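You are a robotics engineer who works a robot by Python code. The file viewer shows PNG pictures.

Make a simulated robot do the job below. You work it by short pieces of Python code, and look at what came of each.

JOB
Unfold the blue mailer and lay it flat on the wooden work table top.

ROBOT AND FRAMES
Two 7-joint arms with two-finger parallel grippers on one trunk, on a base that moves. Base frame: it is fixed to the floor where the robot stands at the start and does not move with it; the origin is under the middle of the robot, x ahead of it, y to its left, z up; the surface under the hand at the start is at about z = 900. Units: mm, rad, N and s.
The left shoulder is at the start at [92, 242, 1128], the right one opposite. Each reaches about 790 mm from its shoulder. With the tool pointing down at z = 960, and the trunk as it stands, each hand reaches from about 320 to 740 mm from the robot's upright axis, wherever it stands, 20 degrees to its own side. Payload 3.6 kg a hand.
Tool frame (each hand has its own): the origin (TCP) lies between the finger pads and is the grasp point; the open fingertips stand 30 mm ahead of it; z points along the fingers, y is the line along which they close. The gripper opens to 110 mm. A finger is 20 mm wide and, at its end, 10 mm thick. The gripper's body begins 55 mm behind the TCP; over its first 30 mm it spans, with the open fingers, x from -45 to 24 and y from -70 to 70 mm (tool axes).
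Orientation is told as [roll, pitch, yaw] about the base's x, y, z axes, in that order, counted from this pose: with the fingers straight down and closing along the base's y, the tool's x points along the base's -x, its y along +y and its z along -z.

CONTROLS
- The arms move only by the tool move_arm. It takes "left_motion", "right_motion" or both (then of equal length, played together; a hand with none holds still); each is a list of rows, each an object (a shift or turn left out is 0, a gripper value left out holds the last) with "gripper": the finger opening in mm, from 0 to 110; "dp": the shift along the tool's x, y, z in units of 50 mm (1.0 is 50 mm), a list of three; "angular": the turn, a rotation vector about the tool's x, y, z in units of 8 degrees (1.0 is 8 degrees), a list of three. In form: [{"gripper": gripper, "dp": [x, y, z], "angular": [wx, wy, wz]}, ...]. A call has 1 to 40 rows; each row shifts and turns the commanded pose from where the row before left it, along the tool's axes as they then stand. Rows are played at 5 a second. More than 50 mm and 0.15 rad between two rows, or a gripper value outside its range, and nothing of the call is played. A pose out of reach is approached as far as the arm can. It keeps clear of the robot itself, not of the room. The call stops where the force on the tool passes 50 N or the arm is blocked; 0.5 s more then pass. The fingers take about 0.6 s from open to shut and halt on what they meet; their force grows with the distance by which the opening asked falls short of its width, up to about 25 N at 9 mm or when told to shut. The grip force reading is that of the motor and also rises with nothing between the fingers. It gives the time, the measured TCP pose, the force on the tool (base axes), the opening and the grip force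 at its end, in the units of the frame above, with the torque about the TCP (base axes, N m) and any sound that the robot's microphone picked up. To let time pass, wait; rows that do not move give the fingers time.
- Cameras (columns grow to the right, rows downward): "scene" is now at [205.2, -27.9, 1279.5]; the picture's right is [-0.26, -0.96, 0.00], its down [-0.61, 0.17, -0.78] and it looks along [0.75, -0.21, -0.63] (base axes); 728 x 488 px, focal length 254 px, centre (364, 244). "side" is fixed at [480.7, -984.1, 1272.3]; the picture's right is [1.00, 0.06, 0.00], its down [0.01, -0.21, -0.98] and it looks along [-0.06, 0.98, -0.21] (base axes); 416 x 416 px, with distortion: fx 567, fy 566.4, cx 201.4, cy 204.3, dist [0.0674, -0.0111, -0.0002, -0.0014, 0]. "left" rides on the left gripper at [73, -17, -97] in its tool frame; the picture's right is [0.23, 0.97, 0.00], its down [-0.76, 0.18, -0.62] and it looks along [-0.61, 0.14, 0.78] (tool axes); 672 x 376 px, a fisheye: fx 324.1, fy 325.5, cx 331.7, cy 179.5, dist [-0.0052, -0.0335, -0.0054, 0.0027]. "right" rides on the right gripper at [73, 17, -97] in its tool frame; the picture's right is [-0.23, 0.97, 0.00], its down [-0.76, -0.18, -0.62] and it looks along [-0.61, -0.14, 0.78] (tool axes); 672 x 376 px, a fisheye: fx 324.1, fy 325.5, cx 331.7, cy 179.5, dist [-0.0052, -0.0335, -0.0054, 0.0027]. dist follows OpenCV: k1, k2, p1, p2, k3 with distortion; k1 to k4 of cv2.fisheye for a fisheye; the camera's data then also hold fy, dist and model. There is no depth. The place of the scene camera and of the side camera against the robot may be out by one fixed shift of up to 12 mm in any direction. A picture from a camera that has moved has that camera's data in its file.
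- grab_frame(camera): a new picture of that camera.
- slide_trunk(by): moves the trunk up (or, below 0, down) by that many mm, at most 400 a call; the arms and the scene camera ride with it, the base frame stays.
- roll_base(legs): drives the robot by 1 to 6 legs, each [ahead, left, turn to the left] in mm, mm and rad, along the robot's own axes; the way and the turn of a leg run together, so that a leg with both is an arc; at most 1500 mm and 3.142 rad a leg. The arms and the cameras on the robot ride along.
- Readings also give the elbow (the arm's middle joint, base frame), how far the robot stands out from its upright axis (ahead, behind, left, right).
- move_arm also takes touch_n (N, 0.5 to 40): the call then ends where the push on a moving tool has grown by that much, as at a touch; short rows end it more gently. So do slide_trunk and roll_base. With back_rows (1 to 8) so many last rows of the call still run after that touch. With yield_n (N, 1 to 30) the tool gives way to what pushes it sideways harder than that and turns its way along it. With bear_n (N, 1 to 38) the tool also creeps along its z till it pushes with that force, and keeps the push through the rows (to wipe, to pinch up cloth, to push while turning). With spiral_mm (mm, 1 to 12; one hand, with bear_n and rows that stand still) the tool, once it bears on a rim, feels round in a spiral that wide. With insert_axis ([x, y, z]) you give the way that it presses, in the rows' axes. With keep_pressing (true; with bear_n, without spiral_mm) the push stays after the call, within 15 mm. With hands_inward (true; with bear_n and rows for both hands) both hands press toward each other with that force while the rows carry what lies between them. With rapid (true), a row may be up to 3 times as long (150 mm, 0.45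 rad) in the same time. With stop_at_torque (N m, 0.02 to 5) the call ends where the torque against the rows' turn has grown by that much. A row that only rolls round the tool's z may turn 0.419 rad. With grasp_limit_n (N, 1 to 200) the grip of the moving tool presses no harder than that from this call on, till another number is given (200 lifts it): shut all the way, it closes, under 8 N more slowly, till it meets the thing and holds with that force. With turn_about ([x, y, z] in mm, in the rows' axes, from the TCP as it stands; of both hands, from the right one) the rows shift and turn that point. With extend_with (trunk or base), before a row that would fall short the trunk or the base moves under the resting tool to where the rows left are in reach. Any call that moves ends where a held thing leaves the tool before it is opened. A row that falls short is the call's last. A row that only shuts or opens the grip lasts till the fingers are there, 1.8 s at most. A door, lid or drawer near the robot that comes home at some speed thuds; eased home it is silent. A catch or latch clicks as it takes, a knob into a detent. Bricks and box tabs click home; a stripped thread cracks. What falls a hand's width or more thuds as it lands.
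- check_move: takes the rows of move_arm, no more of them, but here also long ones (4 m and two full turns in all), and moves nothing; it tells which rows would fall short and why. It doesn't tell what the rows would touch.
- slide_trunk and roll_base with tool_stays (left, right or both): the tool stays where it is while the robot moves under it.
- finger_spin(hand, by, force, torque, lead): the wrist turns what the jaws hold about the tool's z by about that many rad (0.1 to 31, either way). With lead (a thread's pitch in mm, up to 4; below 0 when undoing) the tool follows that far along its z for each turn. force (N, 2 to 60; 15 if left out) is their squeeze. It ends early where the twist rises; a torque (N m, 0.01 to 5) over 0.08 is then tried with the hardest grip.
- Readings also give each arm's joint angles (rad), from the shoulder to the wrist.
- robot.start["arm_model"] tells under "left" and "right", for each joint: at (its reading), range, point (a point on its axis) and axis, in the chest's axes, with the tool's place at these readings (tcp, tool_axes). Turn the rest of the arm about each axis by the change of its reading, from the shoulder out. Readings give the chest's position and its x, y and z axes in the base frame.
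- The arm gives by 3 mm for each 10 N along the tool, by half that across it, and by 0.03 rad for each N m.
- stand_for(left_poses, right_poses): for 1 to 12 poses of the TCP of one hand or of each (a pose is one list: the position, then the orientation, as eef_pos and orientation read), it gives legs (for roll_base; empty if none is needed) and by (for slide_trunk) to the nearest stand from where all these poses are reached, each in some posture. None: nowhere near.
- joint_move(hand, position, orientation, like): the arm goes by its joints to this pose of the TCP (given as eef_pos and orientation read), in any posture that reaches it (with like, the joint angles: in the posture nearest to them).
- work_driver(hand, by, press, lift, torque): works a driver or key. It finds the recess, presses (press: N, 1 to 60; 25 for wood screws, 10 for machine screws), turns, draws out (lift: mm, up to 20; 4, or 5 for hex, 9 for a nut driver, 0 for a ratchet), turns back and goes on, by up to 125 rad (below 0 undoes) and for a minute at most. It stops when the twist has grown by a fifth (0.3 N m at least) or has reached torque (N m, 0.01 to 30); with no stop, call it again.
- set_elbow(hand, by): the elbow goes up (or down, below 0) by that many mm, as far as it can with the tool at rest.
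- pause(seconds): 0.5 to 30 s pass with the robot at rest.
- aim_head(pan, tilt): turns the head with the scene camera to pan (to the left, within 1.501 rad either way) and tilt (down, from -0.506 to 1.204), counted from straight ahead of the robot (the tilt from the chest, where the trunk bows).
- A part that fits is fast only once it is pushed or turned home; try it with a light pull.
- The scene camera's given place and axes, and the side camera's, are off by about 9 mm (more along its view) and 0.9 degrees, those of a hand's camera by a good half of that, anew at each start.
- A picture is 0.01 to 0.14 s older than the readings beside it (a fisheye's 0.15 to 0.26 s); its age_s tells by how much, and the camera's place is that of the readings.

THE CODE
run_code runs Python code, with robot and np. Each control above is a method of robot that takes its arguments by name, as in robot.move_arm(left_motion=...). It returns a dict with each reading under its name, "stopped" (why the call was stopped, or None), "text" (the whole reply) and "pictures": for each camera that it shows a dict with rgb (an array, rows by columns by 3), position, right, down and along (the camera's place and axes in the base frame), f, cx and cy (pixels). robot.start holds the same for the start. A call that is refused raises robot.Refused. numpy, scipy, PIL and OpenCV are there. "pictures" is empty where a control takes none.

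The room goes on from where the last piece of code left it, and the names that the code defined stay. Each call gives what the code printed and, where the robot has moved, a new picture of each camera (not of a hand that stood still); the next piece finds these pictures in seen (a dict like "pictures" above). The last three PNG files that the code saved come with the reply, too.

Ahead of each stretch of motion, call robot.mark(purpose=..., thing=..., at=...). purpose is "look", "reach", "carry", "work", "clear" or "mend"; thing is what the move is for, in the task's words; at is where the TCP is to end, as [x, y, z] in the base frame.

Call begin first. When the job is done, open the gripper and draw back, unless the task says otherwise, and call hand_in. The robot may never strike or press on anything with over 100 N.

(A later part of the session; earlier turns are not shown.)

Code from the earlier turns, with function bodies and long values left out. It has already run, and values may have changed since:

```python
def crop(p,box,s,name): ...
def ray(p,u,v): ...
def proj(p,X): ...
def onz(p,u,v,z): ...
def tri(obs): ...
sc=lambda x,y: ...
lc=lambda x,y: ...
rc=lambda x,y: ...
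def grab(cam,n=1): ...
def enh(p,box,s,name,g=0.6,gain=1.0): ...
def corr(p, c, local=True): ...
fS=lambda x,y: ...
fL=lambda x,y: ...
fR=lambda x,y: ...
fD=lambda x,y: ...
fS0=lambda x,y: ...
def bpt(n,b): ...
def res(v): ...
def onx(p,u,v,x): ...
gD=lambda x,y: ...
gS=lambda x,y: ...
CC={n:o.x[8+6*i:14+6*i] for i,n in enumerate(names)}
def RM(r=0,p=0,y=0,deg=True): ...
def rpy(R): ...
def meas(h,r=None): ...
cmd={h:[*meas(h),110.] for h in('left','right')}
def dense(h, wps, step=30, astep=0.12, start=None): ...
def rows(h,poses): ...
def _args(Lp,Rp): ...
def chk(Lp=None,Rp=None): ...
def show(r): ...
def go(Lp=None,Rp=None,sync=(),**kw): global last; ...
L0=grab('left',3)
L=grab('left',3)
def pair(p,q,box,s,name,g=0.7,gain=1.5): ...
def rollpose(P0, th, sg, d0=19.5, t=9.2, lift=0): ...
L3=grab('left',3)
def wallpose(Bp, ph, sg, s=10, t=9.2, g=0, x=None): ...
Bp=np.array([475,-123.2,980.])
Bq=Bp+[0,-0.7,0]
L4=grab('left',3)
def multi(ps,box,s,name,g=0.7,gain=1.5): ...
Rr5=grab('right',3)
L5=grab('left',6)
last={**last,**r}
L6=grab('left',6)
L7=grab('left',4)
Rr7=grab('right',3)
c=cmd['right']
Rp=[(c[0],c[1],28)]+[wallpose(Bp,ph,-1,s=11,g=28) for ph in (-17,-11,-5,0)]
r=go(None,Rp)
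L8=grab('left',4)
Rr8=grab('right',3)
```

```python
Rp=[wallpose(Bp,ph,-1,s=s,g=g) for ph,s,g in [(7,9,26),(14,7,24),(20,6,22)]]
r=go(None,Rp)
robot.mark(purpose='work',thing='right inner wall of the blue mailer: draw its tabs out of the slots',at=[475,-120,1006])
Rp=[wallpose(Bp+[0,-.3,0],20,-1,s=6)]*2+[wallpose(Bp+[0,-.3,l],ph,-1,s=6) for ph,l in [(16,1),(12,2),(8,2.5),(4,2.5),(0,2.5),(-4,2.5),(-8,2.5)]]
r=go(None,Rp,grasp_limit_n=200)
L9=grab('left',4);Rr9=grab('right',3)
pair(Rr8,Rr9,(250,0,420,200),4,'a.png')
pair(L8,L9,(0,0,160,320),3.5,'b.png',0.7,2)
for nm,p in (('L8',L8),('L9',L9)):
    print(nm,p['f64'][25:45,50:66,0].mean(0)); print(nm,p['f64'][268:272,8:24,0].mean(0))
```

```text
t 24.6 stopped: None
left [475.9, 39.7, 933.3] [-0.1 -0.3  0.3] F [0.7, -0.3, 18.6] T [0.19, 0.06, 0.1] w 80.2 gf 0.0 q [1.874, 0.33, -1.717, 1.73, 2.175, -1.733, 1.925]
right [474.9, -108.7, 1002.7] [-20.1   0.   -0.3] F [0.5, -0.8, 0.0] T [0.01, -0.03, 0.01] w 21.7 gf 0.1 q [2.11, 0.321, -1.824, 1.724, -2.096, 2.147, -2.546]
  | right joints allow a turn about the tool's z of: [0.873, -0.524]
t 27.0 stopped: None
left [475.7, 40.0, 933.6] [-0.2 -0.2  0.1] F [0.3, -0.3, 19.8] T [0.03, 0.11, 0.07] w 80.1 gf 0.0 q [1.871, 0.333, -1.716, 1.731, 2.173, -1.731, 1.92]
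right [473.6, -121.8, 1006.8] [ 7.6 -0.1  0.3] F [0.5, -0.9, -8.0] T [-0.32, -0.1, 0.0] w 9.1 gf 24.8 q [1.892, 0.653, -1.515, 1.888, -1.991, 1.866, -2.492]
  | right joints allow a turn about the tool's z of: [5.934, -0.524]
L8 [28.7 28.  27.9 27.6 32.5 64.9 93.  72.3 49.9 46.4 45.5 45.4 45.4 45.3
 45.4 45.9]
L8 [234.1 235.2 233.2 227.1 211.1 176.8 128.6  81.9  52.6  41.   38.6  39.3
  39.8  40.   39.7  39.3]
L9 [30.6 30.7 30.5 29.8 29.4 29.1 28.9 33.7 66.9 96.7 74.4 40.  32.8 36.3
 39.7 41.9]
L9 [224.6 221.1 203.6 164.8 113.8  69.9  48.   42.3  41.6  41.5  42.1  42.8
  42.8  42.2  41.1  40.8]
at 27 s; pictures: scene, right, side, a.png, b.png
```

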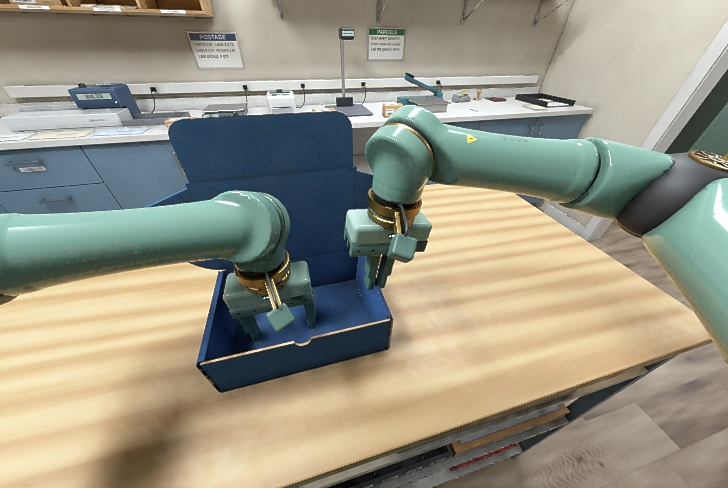

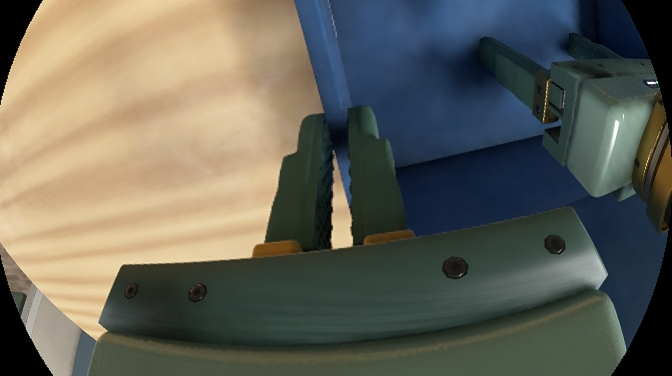

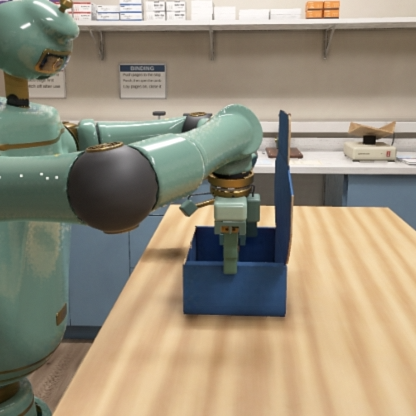

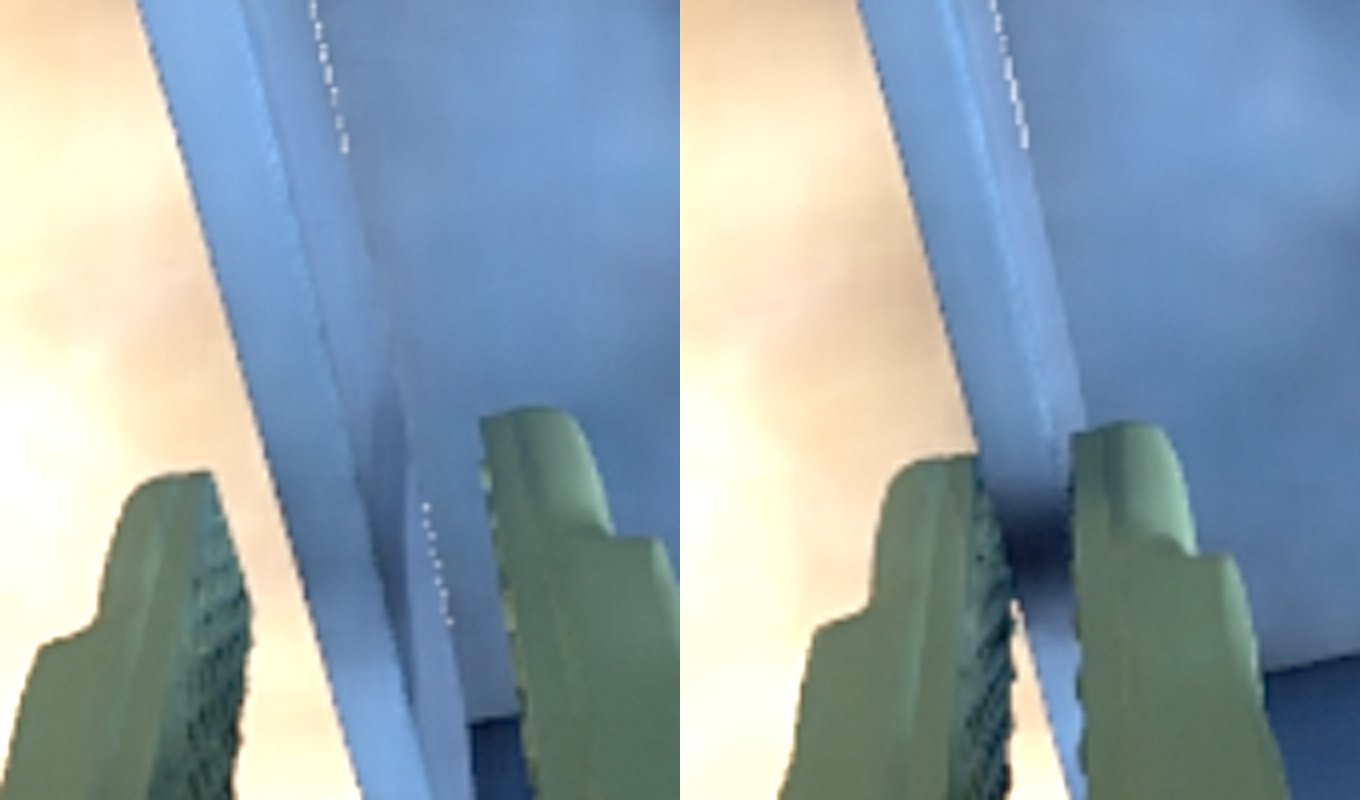

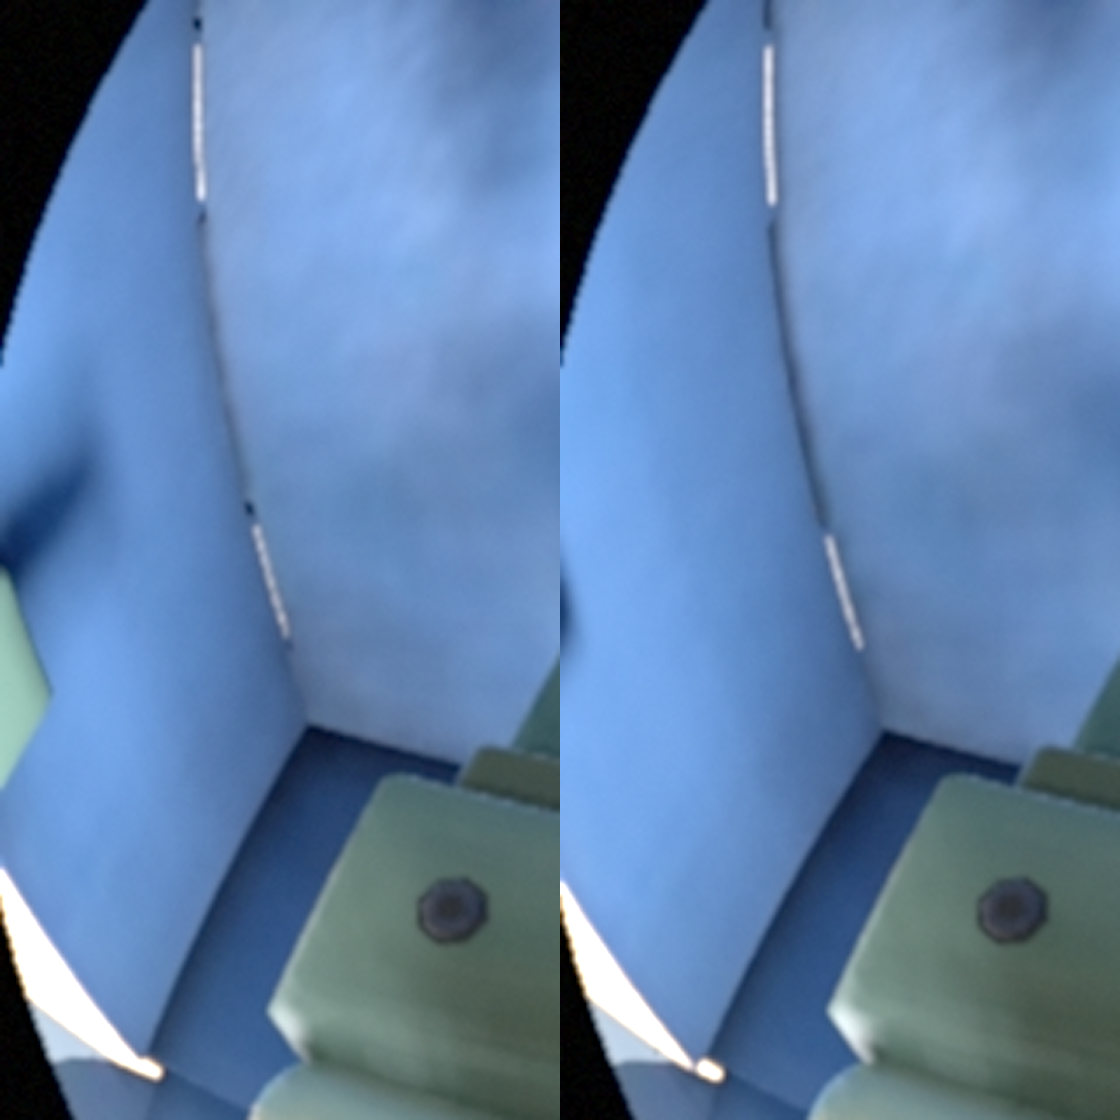

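```python
def tippose(Bt,th,w,sg,g=0):
    # Bt: outer fingertip's pad edge; th: outward lean (deg)
    a=np.radians(th); u=np.array([-np.sin(a),np.cos(a)]); n=np.array([np.cos(a),np.sin(a)])
    q=w/2*n+30*u
    return (np.array(Bt,float)+[0,-sg*q[0],q[1]],RM(-sg*th,0,0),g)
Bt=cmd['right'][0]-tippose([0,0,0],8,9.1,-1)[0]; print(Bt)
Rp=[tippose(Bt+[0,-o,dz],th,w,-1) for th,w,o,dz in [(13,9.5,.8,0),(19,10,1.8,-.2),(25,10.4,2.8,-.4),(31,10.8,3.8,-.6),(37,11.2,5,-.8)]]
robot.mark(purpose='work',thing='right side wall of the blue mailer: unroll it outward',at=Rp[-1][0].tolist())
r=go(None,Rp)
L10=grab('left',2)
enh(L10,(0,0,260,330),3,'b.png',0.7,1.8)
```

```text
[ 475.  -123.   976.6]
t 28.4 stopped: None
left [475.7, 39.8, 933.3] [-0.1 -0.4  0.2] F [0.3, -2.4, 19.0] T [0.22, 0.09, 0.08] w 79.8 gf 0.0 q [1.871, 0.328, -1.717, 1.728, 2.173, -1.733, 1.923]
right [474.3, -137.4, 1002.8] [36.6 -0.3  0.2] F [-1.2, 6.2, -7.1] T [-0.23, 0.02, -0.04] w 12.1 gf 25.0 q [1.569, 0.922, -1.234, 1.955, -1.7, 1.464, -2.585]
  | right joints allow a turn about the tool's z of: [5.585, -0.349]
at 28 s; pictures: scene, right, side, b.png
```

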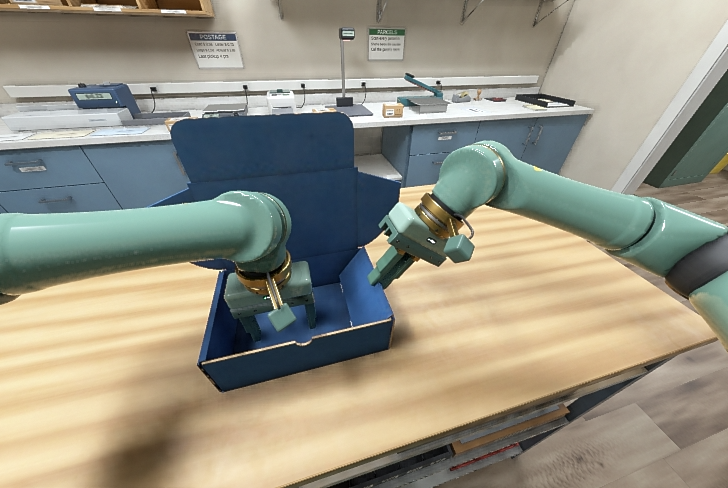

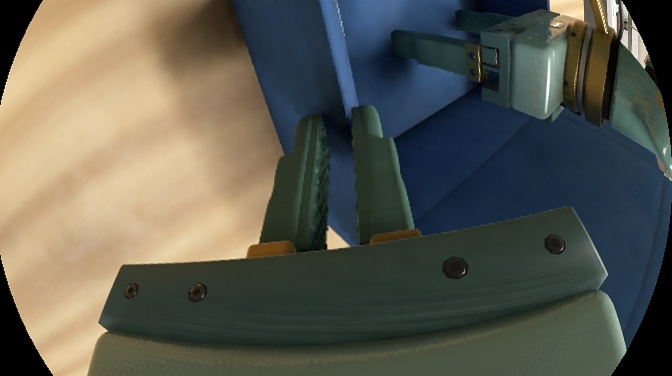

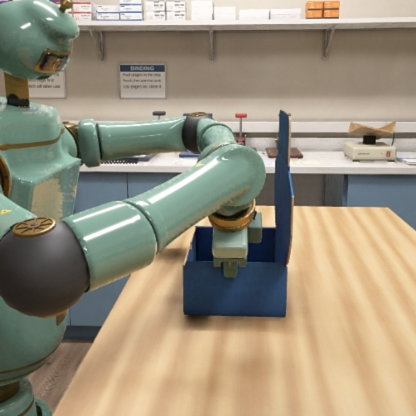

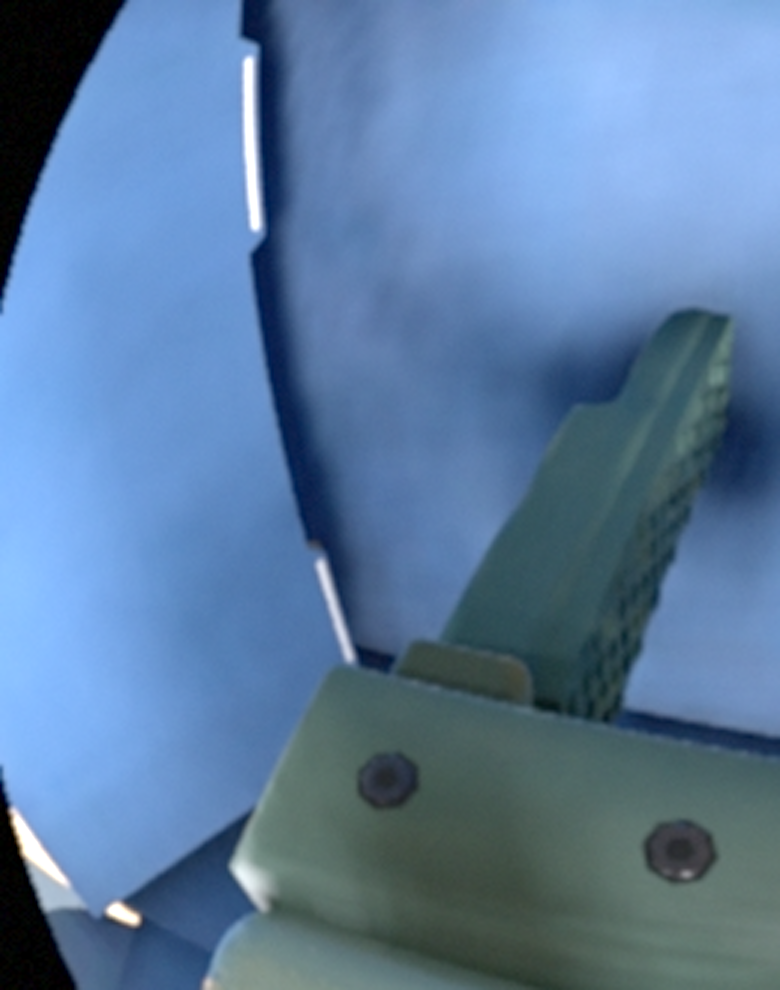

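```python
print(last['right_elbow'],last['left_elbow'],last['chest position'])
S10=grab('scene',3); Sc=corr(S10,CC['scene'])
enh(S10,(320,230,420,360),8,'a.png',0.7,1.3)
def circ(p,uv,c,r):
    # point on the ray whose (y,z) lies r from c
    o,d=ray(p,*uv); o2=o[1:]-c; d2=d[1:]
    ts=np.roots([d2@d2,2*o2@d2,o2@o2-r*r]); return [o+d*t.real for t in ts]
print(circ(corr(L10,CC['left']),(83,50),np.array([-120,987]),81))
Rp=[tippose(Bt+[0,-o,dz],th,w,-1) for th,w,o,dz in [(43,12,6.5,-1),(49,12.5,8.3,-1.2),(55,13,10.5,-1.4),(61,13,13,-1.6),(66,13,16,-2),(70,13,20,-3)]]
chk(None,Rp)
```

```text
[298.0, -475.2, 1098.9] [395.2, 317.7, 1155.3] [71.1, 1.3, 1134.6]
[array([443.3, -76.8, 918.5]), array([431.2, -47.7, 950.5])]
every row is in reach
at 28 s; pictures: scene, side, a.png
```

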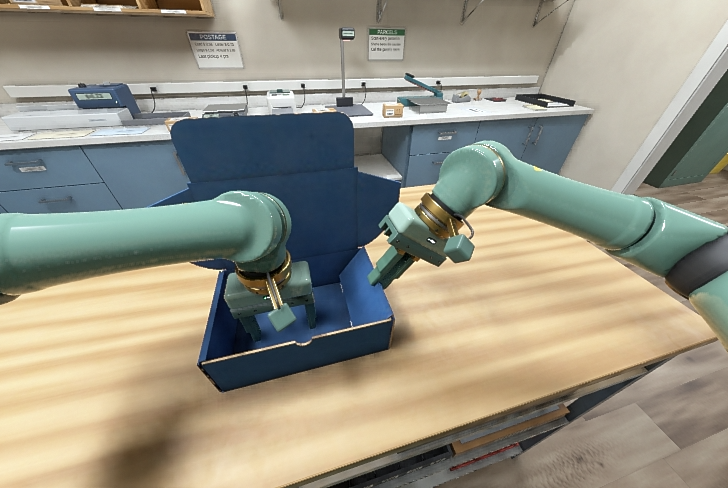

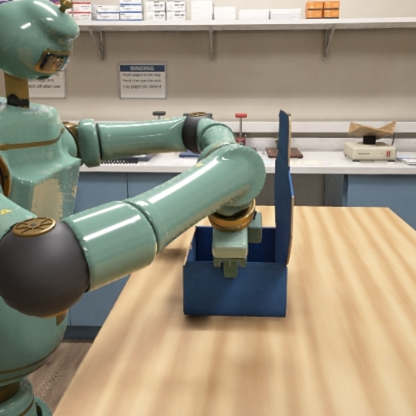

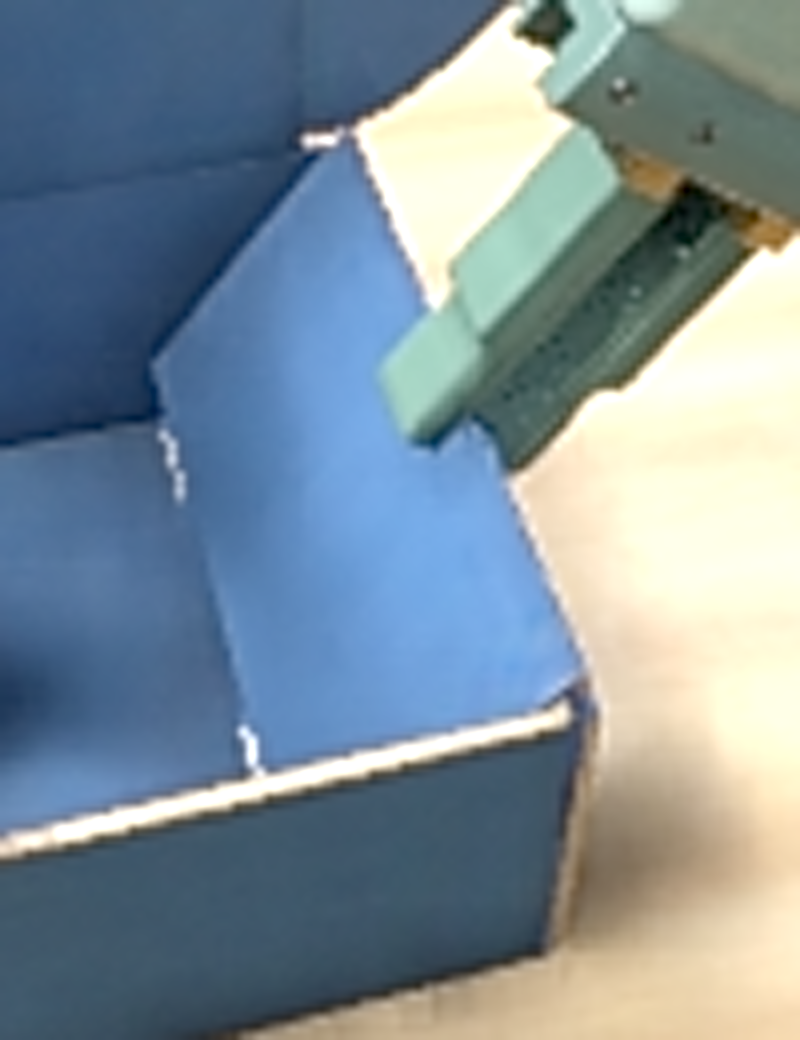

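```python
robot.mark(purpose='work',thing='right side wall of the blue mailer: unroll it outward',at=Rp[3][0].tolist())
r=go(None,Rp[:4]); print(last['right_elbow'])
S11=grab('scene',3); enh(S11,(310,230,420,360),8,'a.png',0.7,1.3)
Rr11=grab('right',2); enh(Rr11,(180,0,480,260),3.5,'b.png',0.7,1.4)
```

```text
t 29.6 stopped: None
left [475.6, 39.7, 933.3] [-0.1 -0.4  0.2] F [0.7, -3.2, 18.6] T [0.24, 0.07, 0.09] w 79.8 gf 0.0 q [1.869, 0.33, -1.717, 1.728, 2.171, -1.731, 1.922]
right [474.7, -158.1, 999.5] [61.2 -0.4  0.1] F [-2.9, 0.0, 3.6] T [-0.01, 0.11, 0.03] w 6.3 gf 24.7 q [1.236, 1.059, -1.025, 1.908, -1.274, 1.19, -2.906]
  | right joints allow a turn about the tool's z of: [6.109, 0.0]
[247.9, -501.8, 1055.2]
at 30 s; pictures: scene, right, side, a.png, b.png
```

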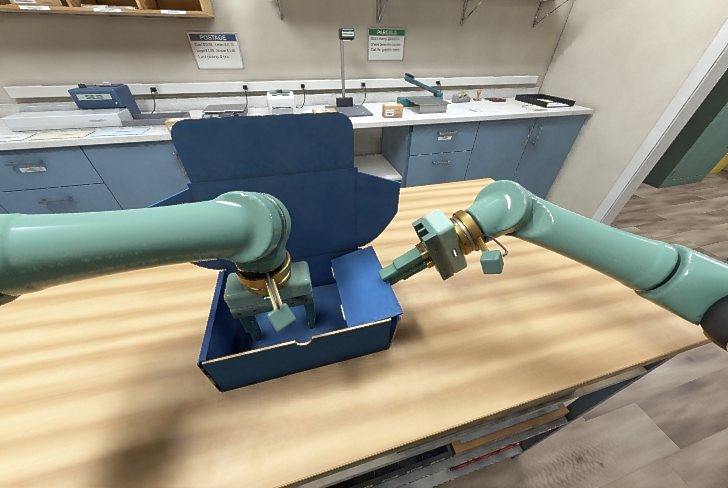

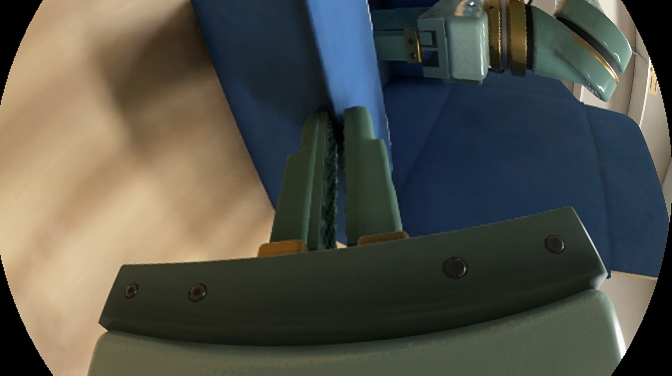

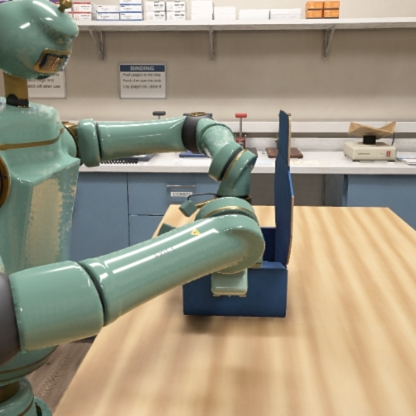

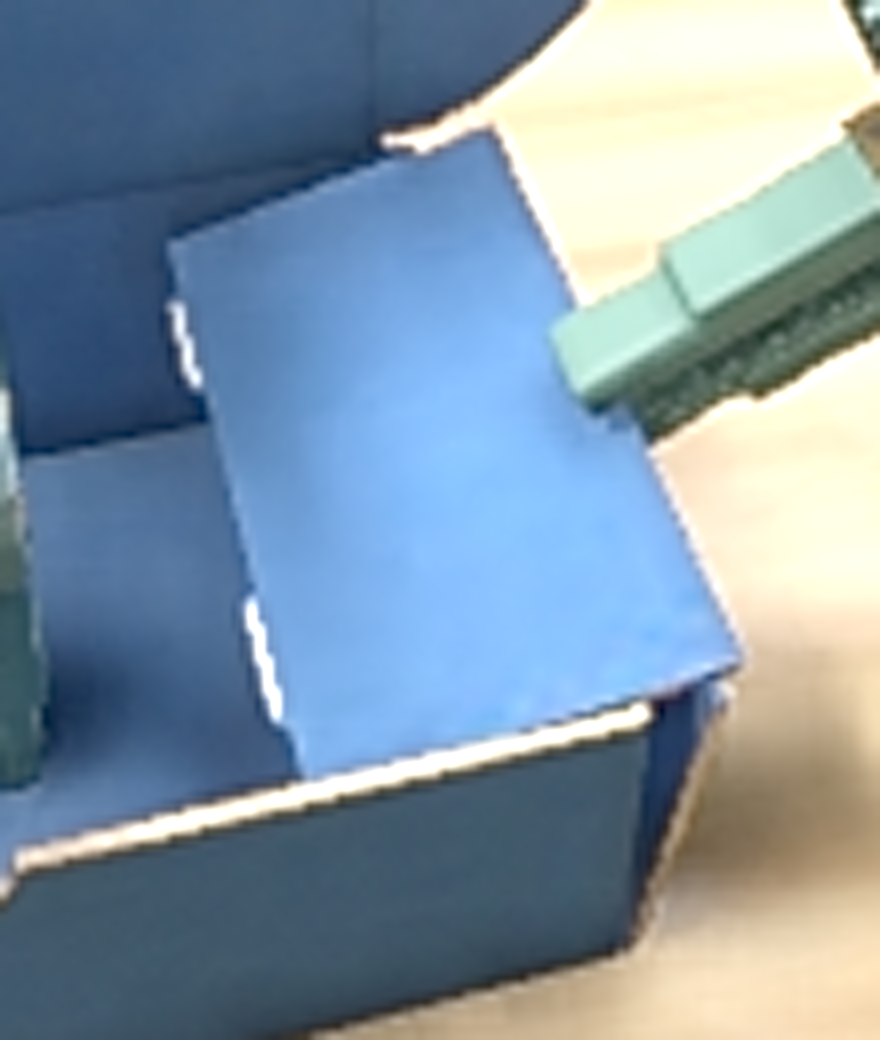

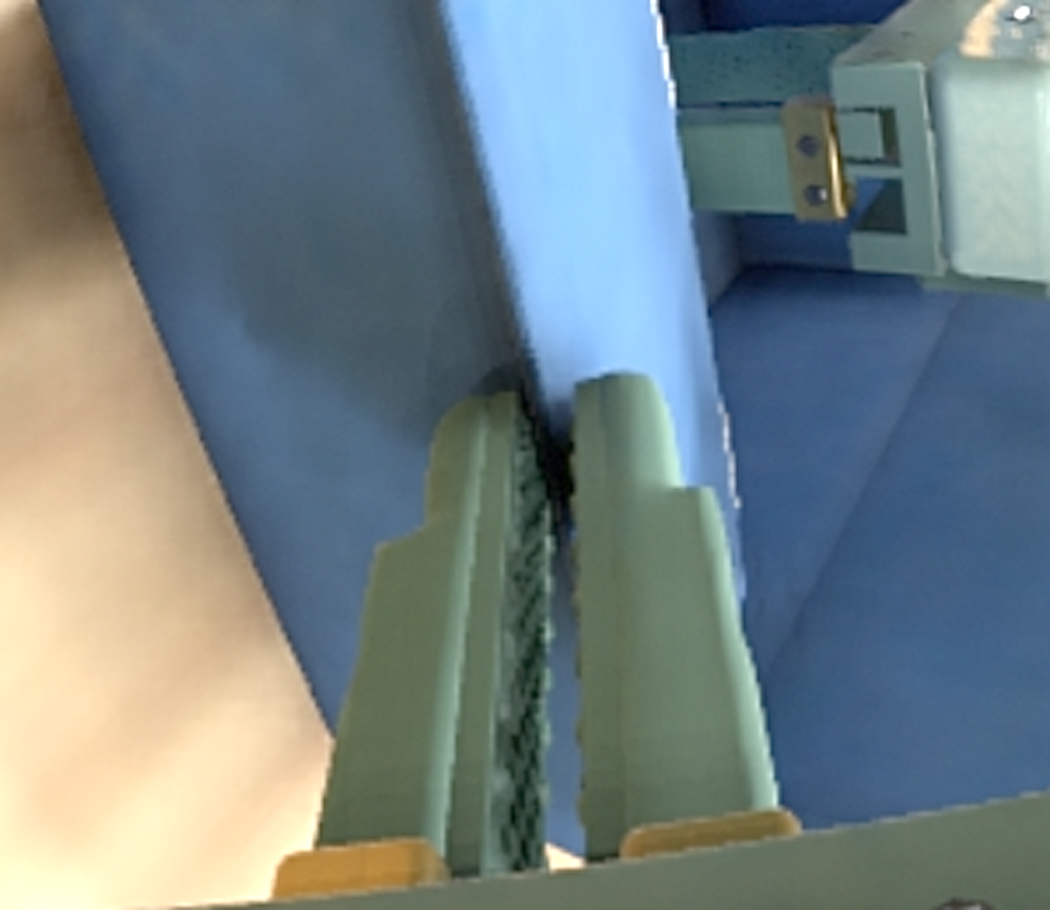

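```python
c=cmd['right']; b0=np.radians(7)
Rp=[(c[0]+[0,-81.5*(np.sin(b)-np.sin(b0)),81.5*(np.cos(b)-np.cos(b0))],c[1],0) for b in np.radians([11,16,22,28,34,40])]
t=robot.check_move(**_args(None,Rp))['text']; print(t)
if t.startswith('every row'):
    robot.mark(purpose='work',thing='right side wall of the blue mailer: unroll it outward',at=Rp[-1][0].tolist())
    r=go(None,Rp); print(last['right_elbow'])
    S12=grab('scene',3); enh(S12,(310,220,450,360),7,'a.png',0.7,1.3)
```

```text
every row is in reach
t 31.7 stopped: None
left [475.5, 39.7, 933.3] [ 0.  -0.5  0.1] F [2.5, -0.5, 19.7] T [0.22, 0.04, 0.1] w 79.8 gf 0.2 q [1.873, 0.33, -1.717, 1.73, 2.173, -1.733, 1.922]
right [474.4, -200.9, 985.7] [61.4 -0.3  0.1] F [0.2, -6.0, 8.6] T [0.22, 0.03, 0.02] w 5.5 gf 25.0 q [0.841, 0.953, -0.499, 1.852, -1.553, 1.538, -3.018]
  | right hand out of reach, approached as far as the arm can: row 6 (row 6: joint 7 at its end (1 is at the shoulder); short by 3.0 mm and 0.0 rad)
  | right joints allow a turn about the tool's z of: [5.934, 0.0]
[222.7, -485.6, 989.9]
at 32 s; pictures: scene, right, side, a.png
```

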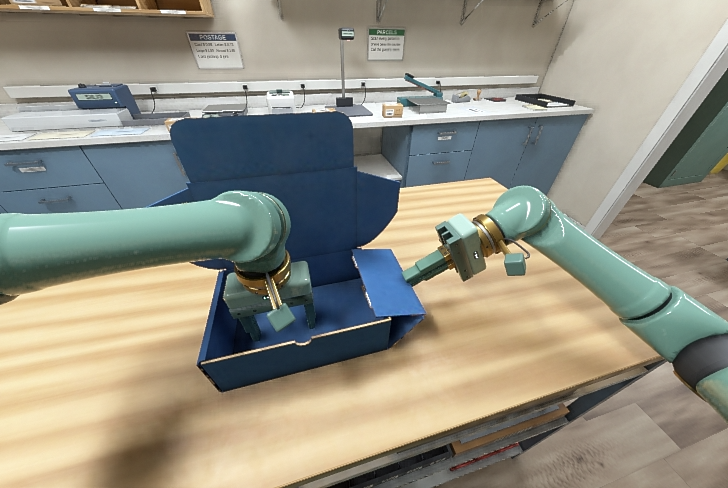

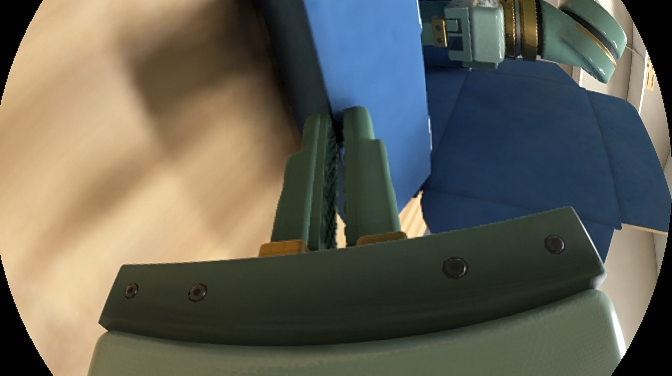

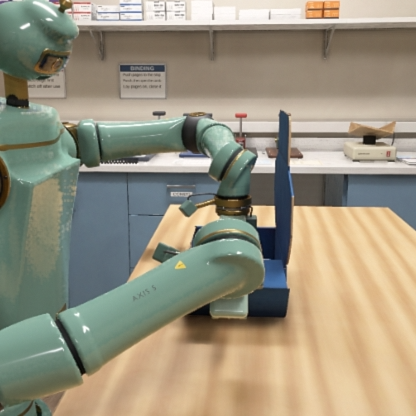

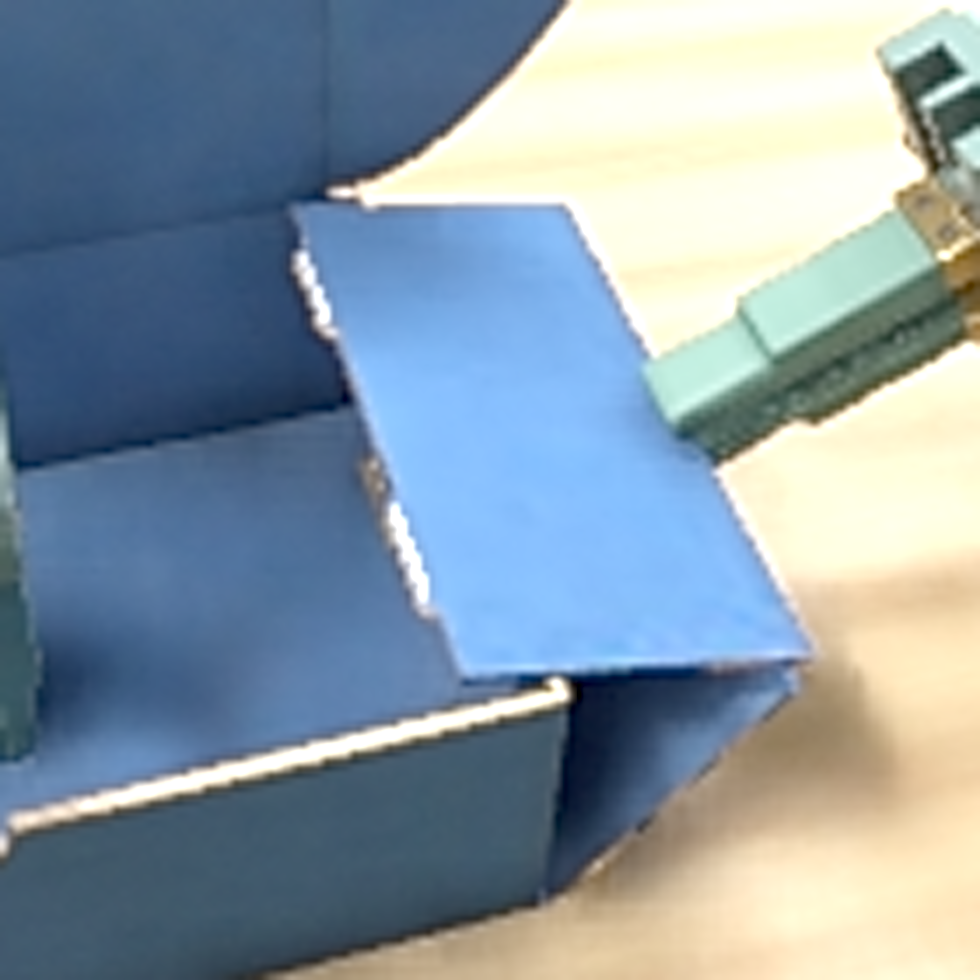

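```python
cmd['right'][0]=cmd['right'][0]+[0,0,0]
Rp=dense('right',[(None,None,24,1),((475,-207,990),None,26,1),((475,-205,1015),RM(48),40,2),((475,-185,1035),RM(30),70,3),((475,-155,1040),RM(12),95,3),((475,-136,1032),RM(0),110,2)])
robot.mark(purpose='reach',thing='free edge of the right inner wall of the blue mailer',at=Rp[-1][0].tolist())
r=go(None,Rp); print(last['right_elbow'],cmd['right'][0])
S13=grab('scene',3); enh(S13,(310,220,450,360),7,'a.png',0.7,1.3)
```

```text
t 35.8 stopped: None
left [475.6, 39.7, 933.3] [ 0.  -0.4  0.1] F [0.6, -0.3, 19.7] T [0.15, 0.09, 0.01] w 79.8 gf 0.0 q [1.874, 0.33, -1.717, 1.73, 2.175, -1.733, 1.923]
right [474.1, -132.9, 1035.2] [ 0.  -0.4 -0.1] F [0.0, 0.4, 0.2] T [0.04, -0.02, 0.0] w 110.2 gf 0.1 q [1.826, 0.588, -1.33, 1.847, -2.292, 2.29, -2.695]
  | right joints allow a turn about the tool's z of: [6.109, -0.349]
[367.2, -393.2, 1152.3] [ 475. -136. 1032.]
at 36 s; pictures: scene, right, side, a.png
```

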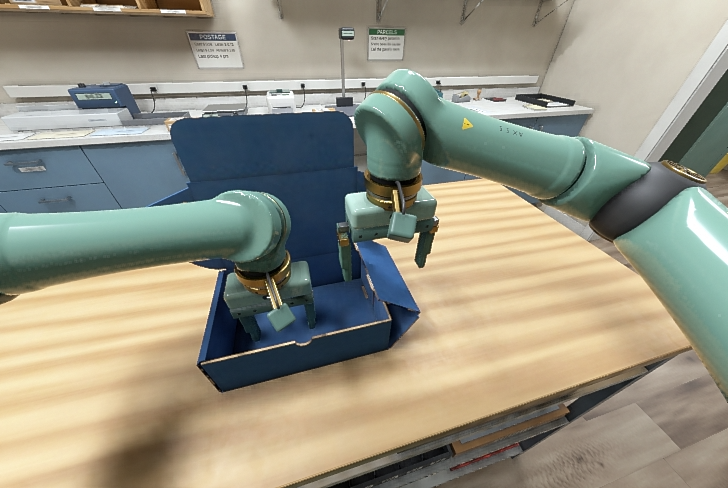

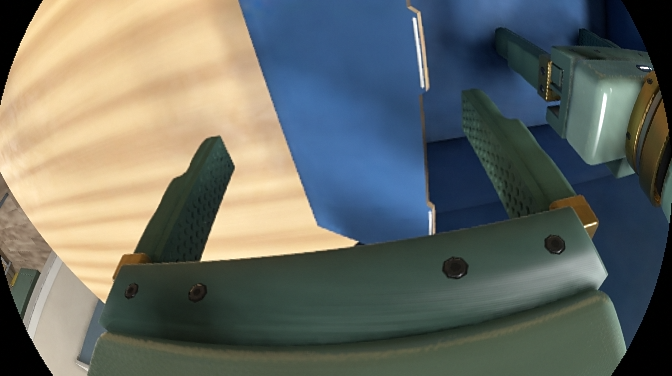

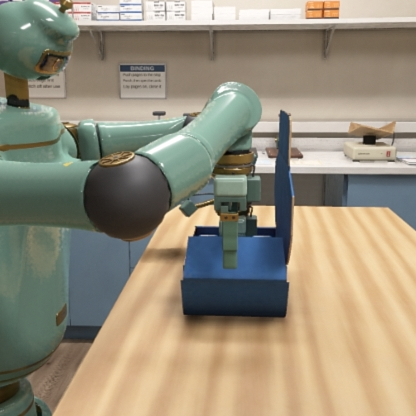

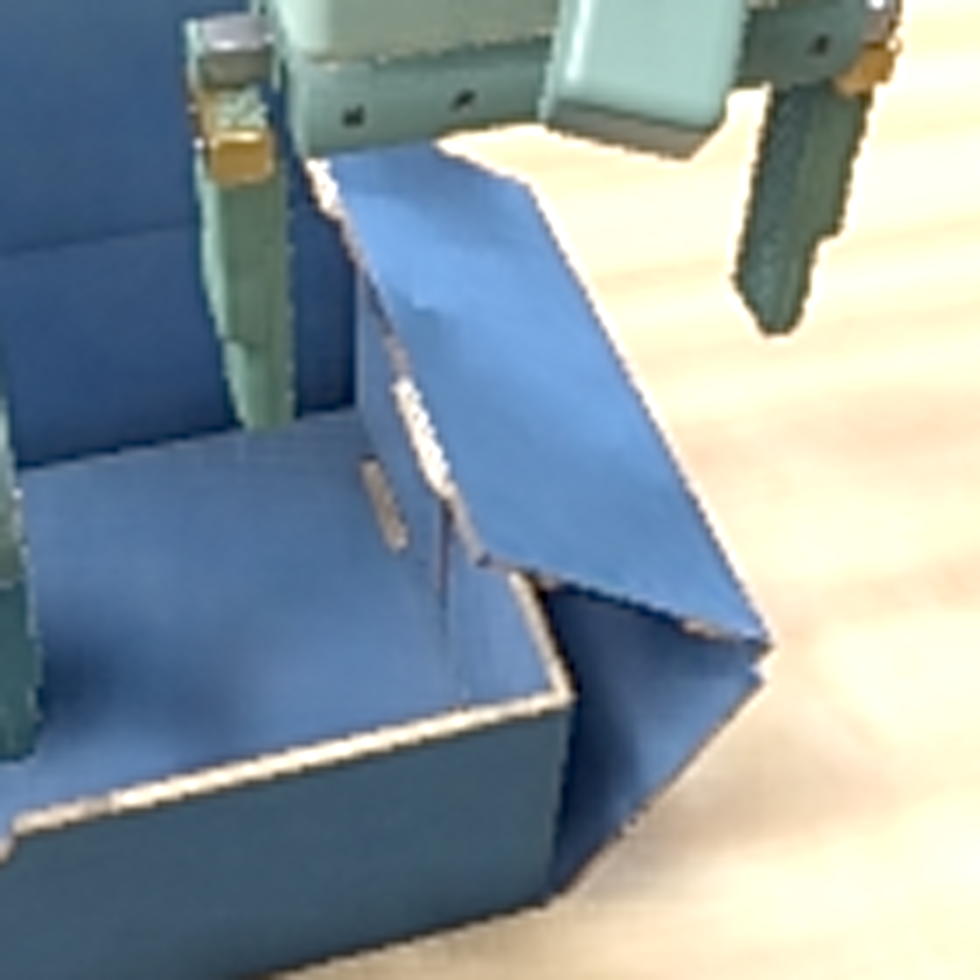

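```python
Sc=corr(S13,CC['scene']); f=lambda x,y:(310+x/7-.5,220+y/7-.5)
for n,xy,x in [('edge',(480,560),402),('H2',(770,645),402),('H1',(762,680),399),('base',(552,900),399),('eartop',(570,690),399),('earend',(515,575),None)]:
    print(n,onx(Sc,*f(*xy),x) if x else onz(Sc,*f(*xy),981))
Sc12=corr(S12,CC['scene'])
for n,xy,x in [('edge',(462,678),402),('H2',(810,658),402),('H1',(797,685),399),('base',(548,900),399)]: print('held',n,onx(Sc12,*f(*xy),x))
cmd['right']=[*meas('right'),110]
def tipR(x,y,z,sg=-1,g=110):  # inner fingertip's pad edge -> TCP, upright hand
    return (np.array([x,y+sg*g/2,z+30.]),RM(),g)
path=[(-88,995),(-103,991),(-121,991),(-140,990),(-158,985),(-175,978),(-191,968),(-207,962),(-225,958),(-242,950),(-255,938),(-264,923),(-267,910)]
Rp=[tipR(478,*p) for p in path]
chk(None,Rp)
```

```text
edge [ 402.   -99.1 1028.1]
H2 [ 402.  -165.6  978.4]
H1 [ 399.  -163.6  970.9]
base [ 399.  -121.2  900.9]
eartop [ 399.  -119.2  983.9]
earend [ 431.5 -118.6  981. ]
held edge [402.  -97.5 991.6]
held H2 [ 402.  -177.1  969.3]
held H1 [ 399.  -173.3  965. ]
held base [ 399.  -120.8  900.6]
every row is in reach
at 36 s; pictures: scene, side
```

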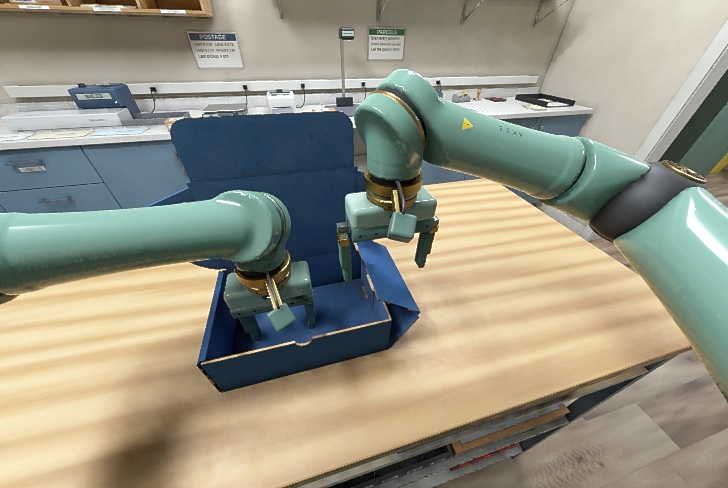

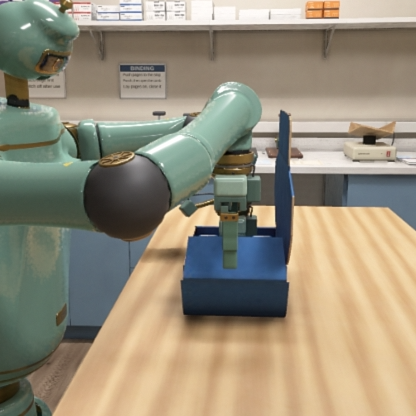

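```python
path=[(-92,1006),(-108,1007),(-126,1007),(-146,1005),(-168,998),(-189,986),(-206,972),(-220,962),(-236,955),(-251,945),(-262,932),(-268,918),(-270,908)]
Rp=[tipR(478,*p) for p in path]
robot.mark(purpose='work',thing='right side wall of the blue mailer: lay it flat',at=Rp[-1][0].tolist())
r=go(None,Rp); print(last['right_elbow'],cmd['right'][0])
S14=grab('scene',3); enh(S14,(310,220,540,370),6,'a.png',0.7,1.3)
```

```text
t 38.8 stopped: None
left [475.6, 39.7, 933.3] [-0.1 -0.4  0.1] F [0.8, -0.9, 19.6] T [0.23, 0.08, 0.03] w 79.8 gf 0.1 q [1.874, 0.33, -1.717, 1.73, 2.176, -1.733, 1.923]
right [478.0, -326.5, 939.4] [ 0.2  0.2 -0.1] F [0.2, 1.2, 0.9] T [0.0, -0.02, 0.05] w 110.2 gf 0.0 q [1.689, 1.112, -1.471, 1.899, -2.238, 1.969, -3.0]
  | right joints allow a turn about the tool's z of: [6.283, 0.0]
[255.4, -510.8, 1120.4] [ 478. -325.  938.]
at 39 s; pictures: scene, right, side, a.png
```

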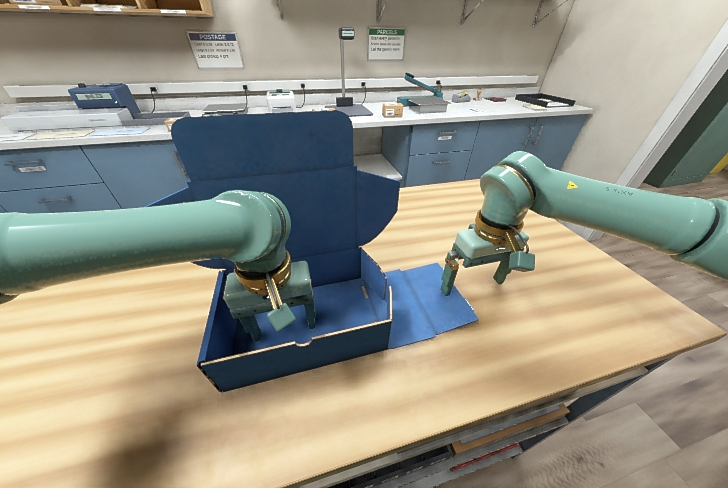

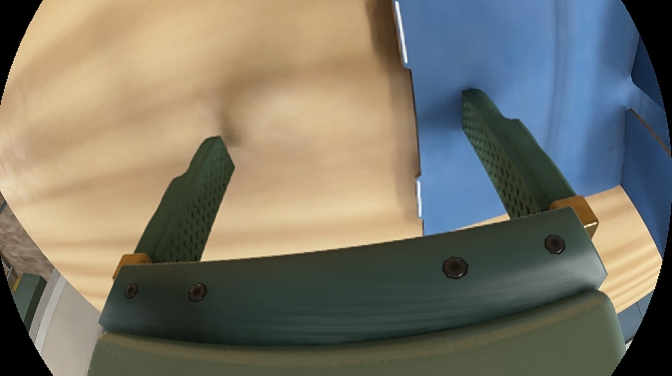

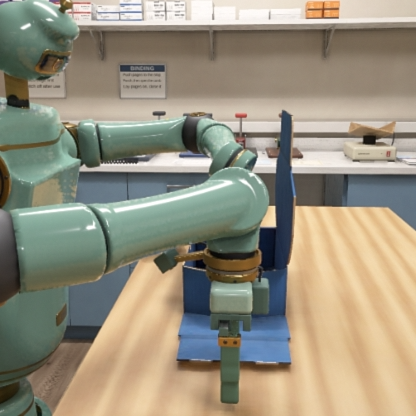

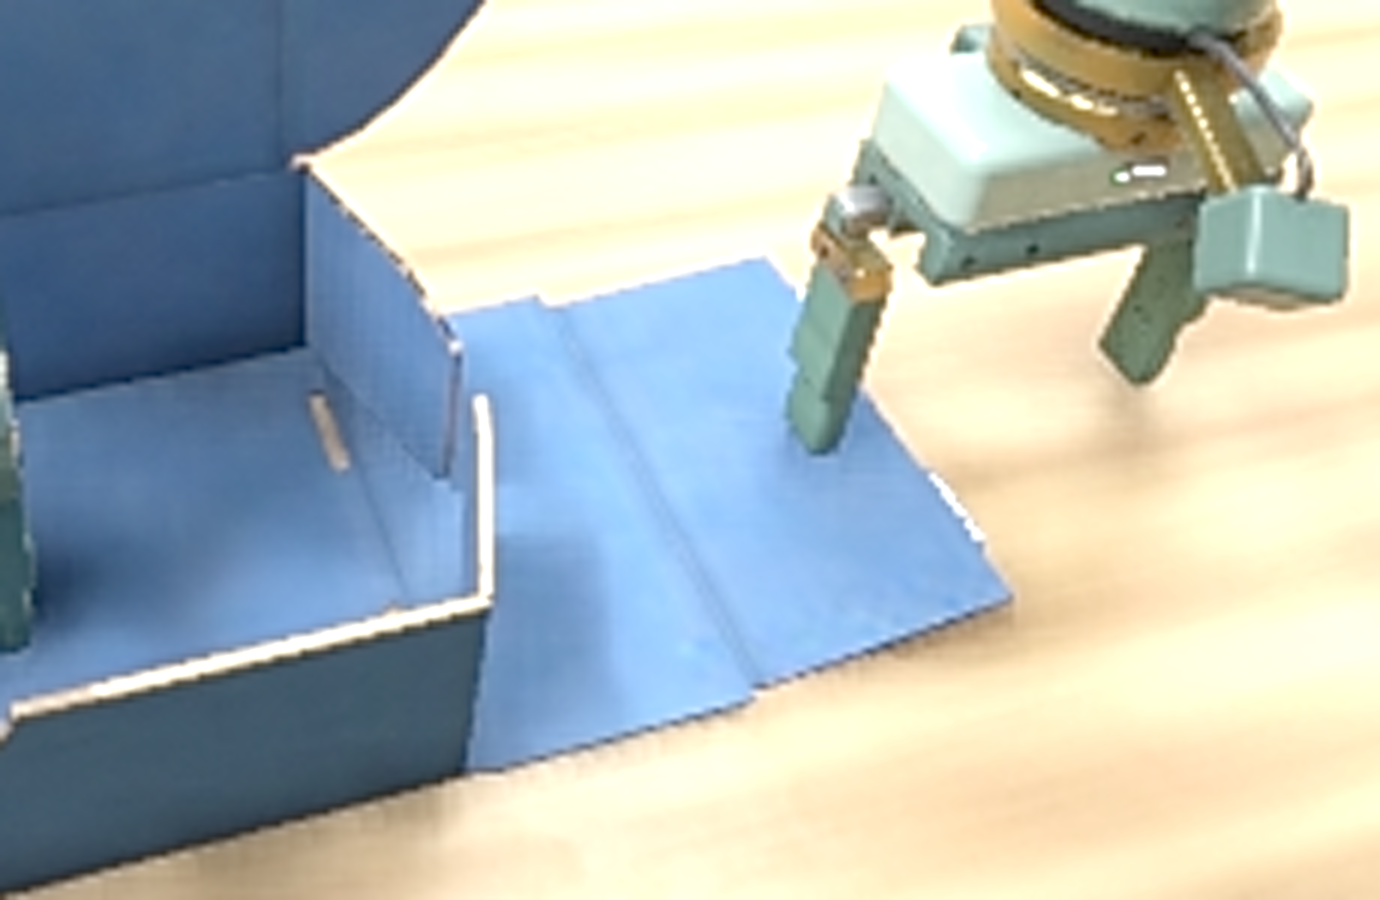

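```python
robot.mark(purpose='work',thing='right side wall of the blue mailer: press it flat',at=[478,-326,933])
r=go(None,dense('right',[((478,-325.5,929.5),None,None,3),(None,None,None,2)]))
S15=grab('scene',3);D15=grab('side',2)
robot.mark(purpose='reach',thing='right ears of the blue mailer',at=[478,-240,1025])
r=go(None,dense('right',[((478,-318,965),None,None,2),((478,-290,1005),None,None,2),((478,-240,1025),None,None,2)]))
S16=grab('scene',3);D16=grab('side',2)
pair(S15,S16,(375,250,495,360),6,'a.png',0.7,1.3)
pair(D15,D16,(160,250,310,380),5,'b.png',0.7,1.3)
```

```text
t 39.9 stopped: None
left [475.6, 39.7, 933.3] [-0.1 -0.4  0.1] F [1.7, -2.3, 19.1] T [0.22, 0.06, 0.07] w 79.8 gf 0.1 q [1.874, 0.33, -1.717, 1.73, 2.175, -1.733, 1.923]
right [476.7, -326.6, 932.3] [ 0.3 -0.1 -0.1] F [0.0, 0.3, 3.9] T [0.27, 0.01, -0.06] w 110.1 gf 0.1 q [1.672, 1.117, -1.47, 1.902, -2.236, 1.944, -2.988]
  | right joints allow a turn about the tool's z of: [6.283, 0.0]
t 41.6 stopped: None
left [475.6, 39.7, 933.3] [ 0.  -0.4  0.1] F [0.8, -0.9, 18.2] T [0.22, 0.1, 0.07] w 79.8 gf 0.0 q [1.874, 0.33, -1.717, 1.73, 2.176, -1.733, 1.923]
right [478.8, -239.4, 1026.6] [-0.2  0.3 -0.1] F [0.2, 0.5, 0.2] T [0.0, -0.03, -0.01] w 110.2 gf 0.1 q [1.887, 0.887, -1.438, 1.897, -2.203, 2.199, -2.885]
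  | right joints allow a turn about the tool's z of: [6.283, -0.175]
at 42 s; pictures: scene, right, side, a.png, b.png
```

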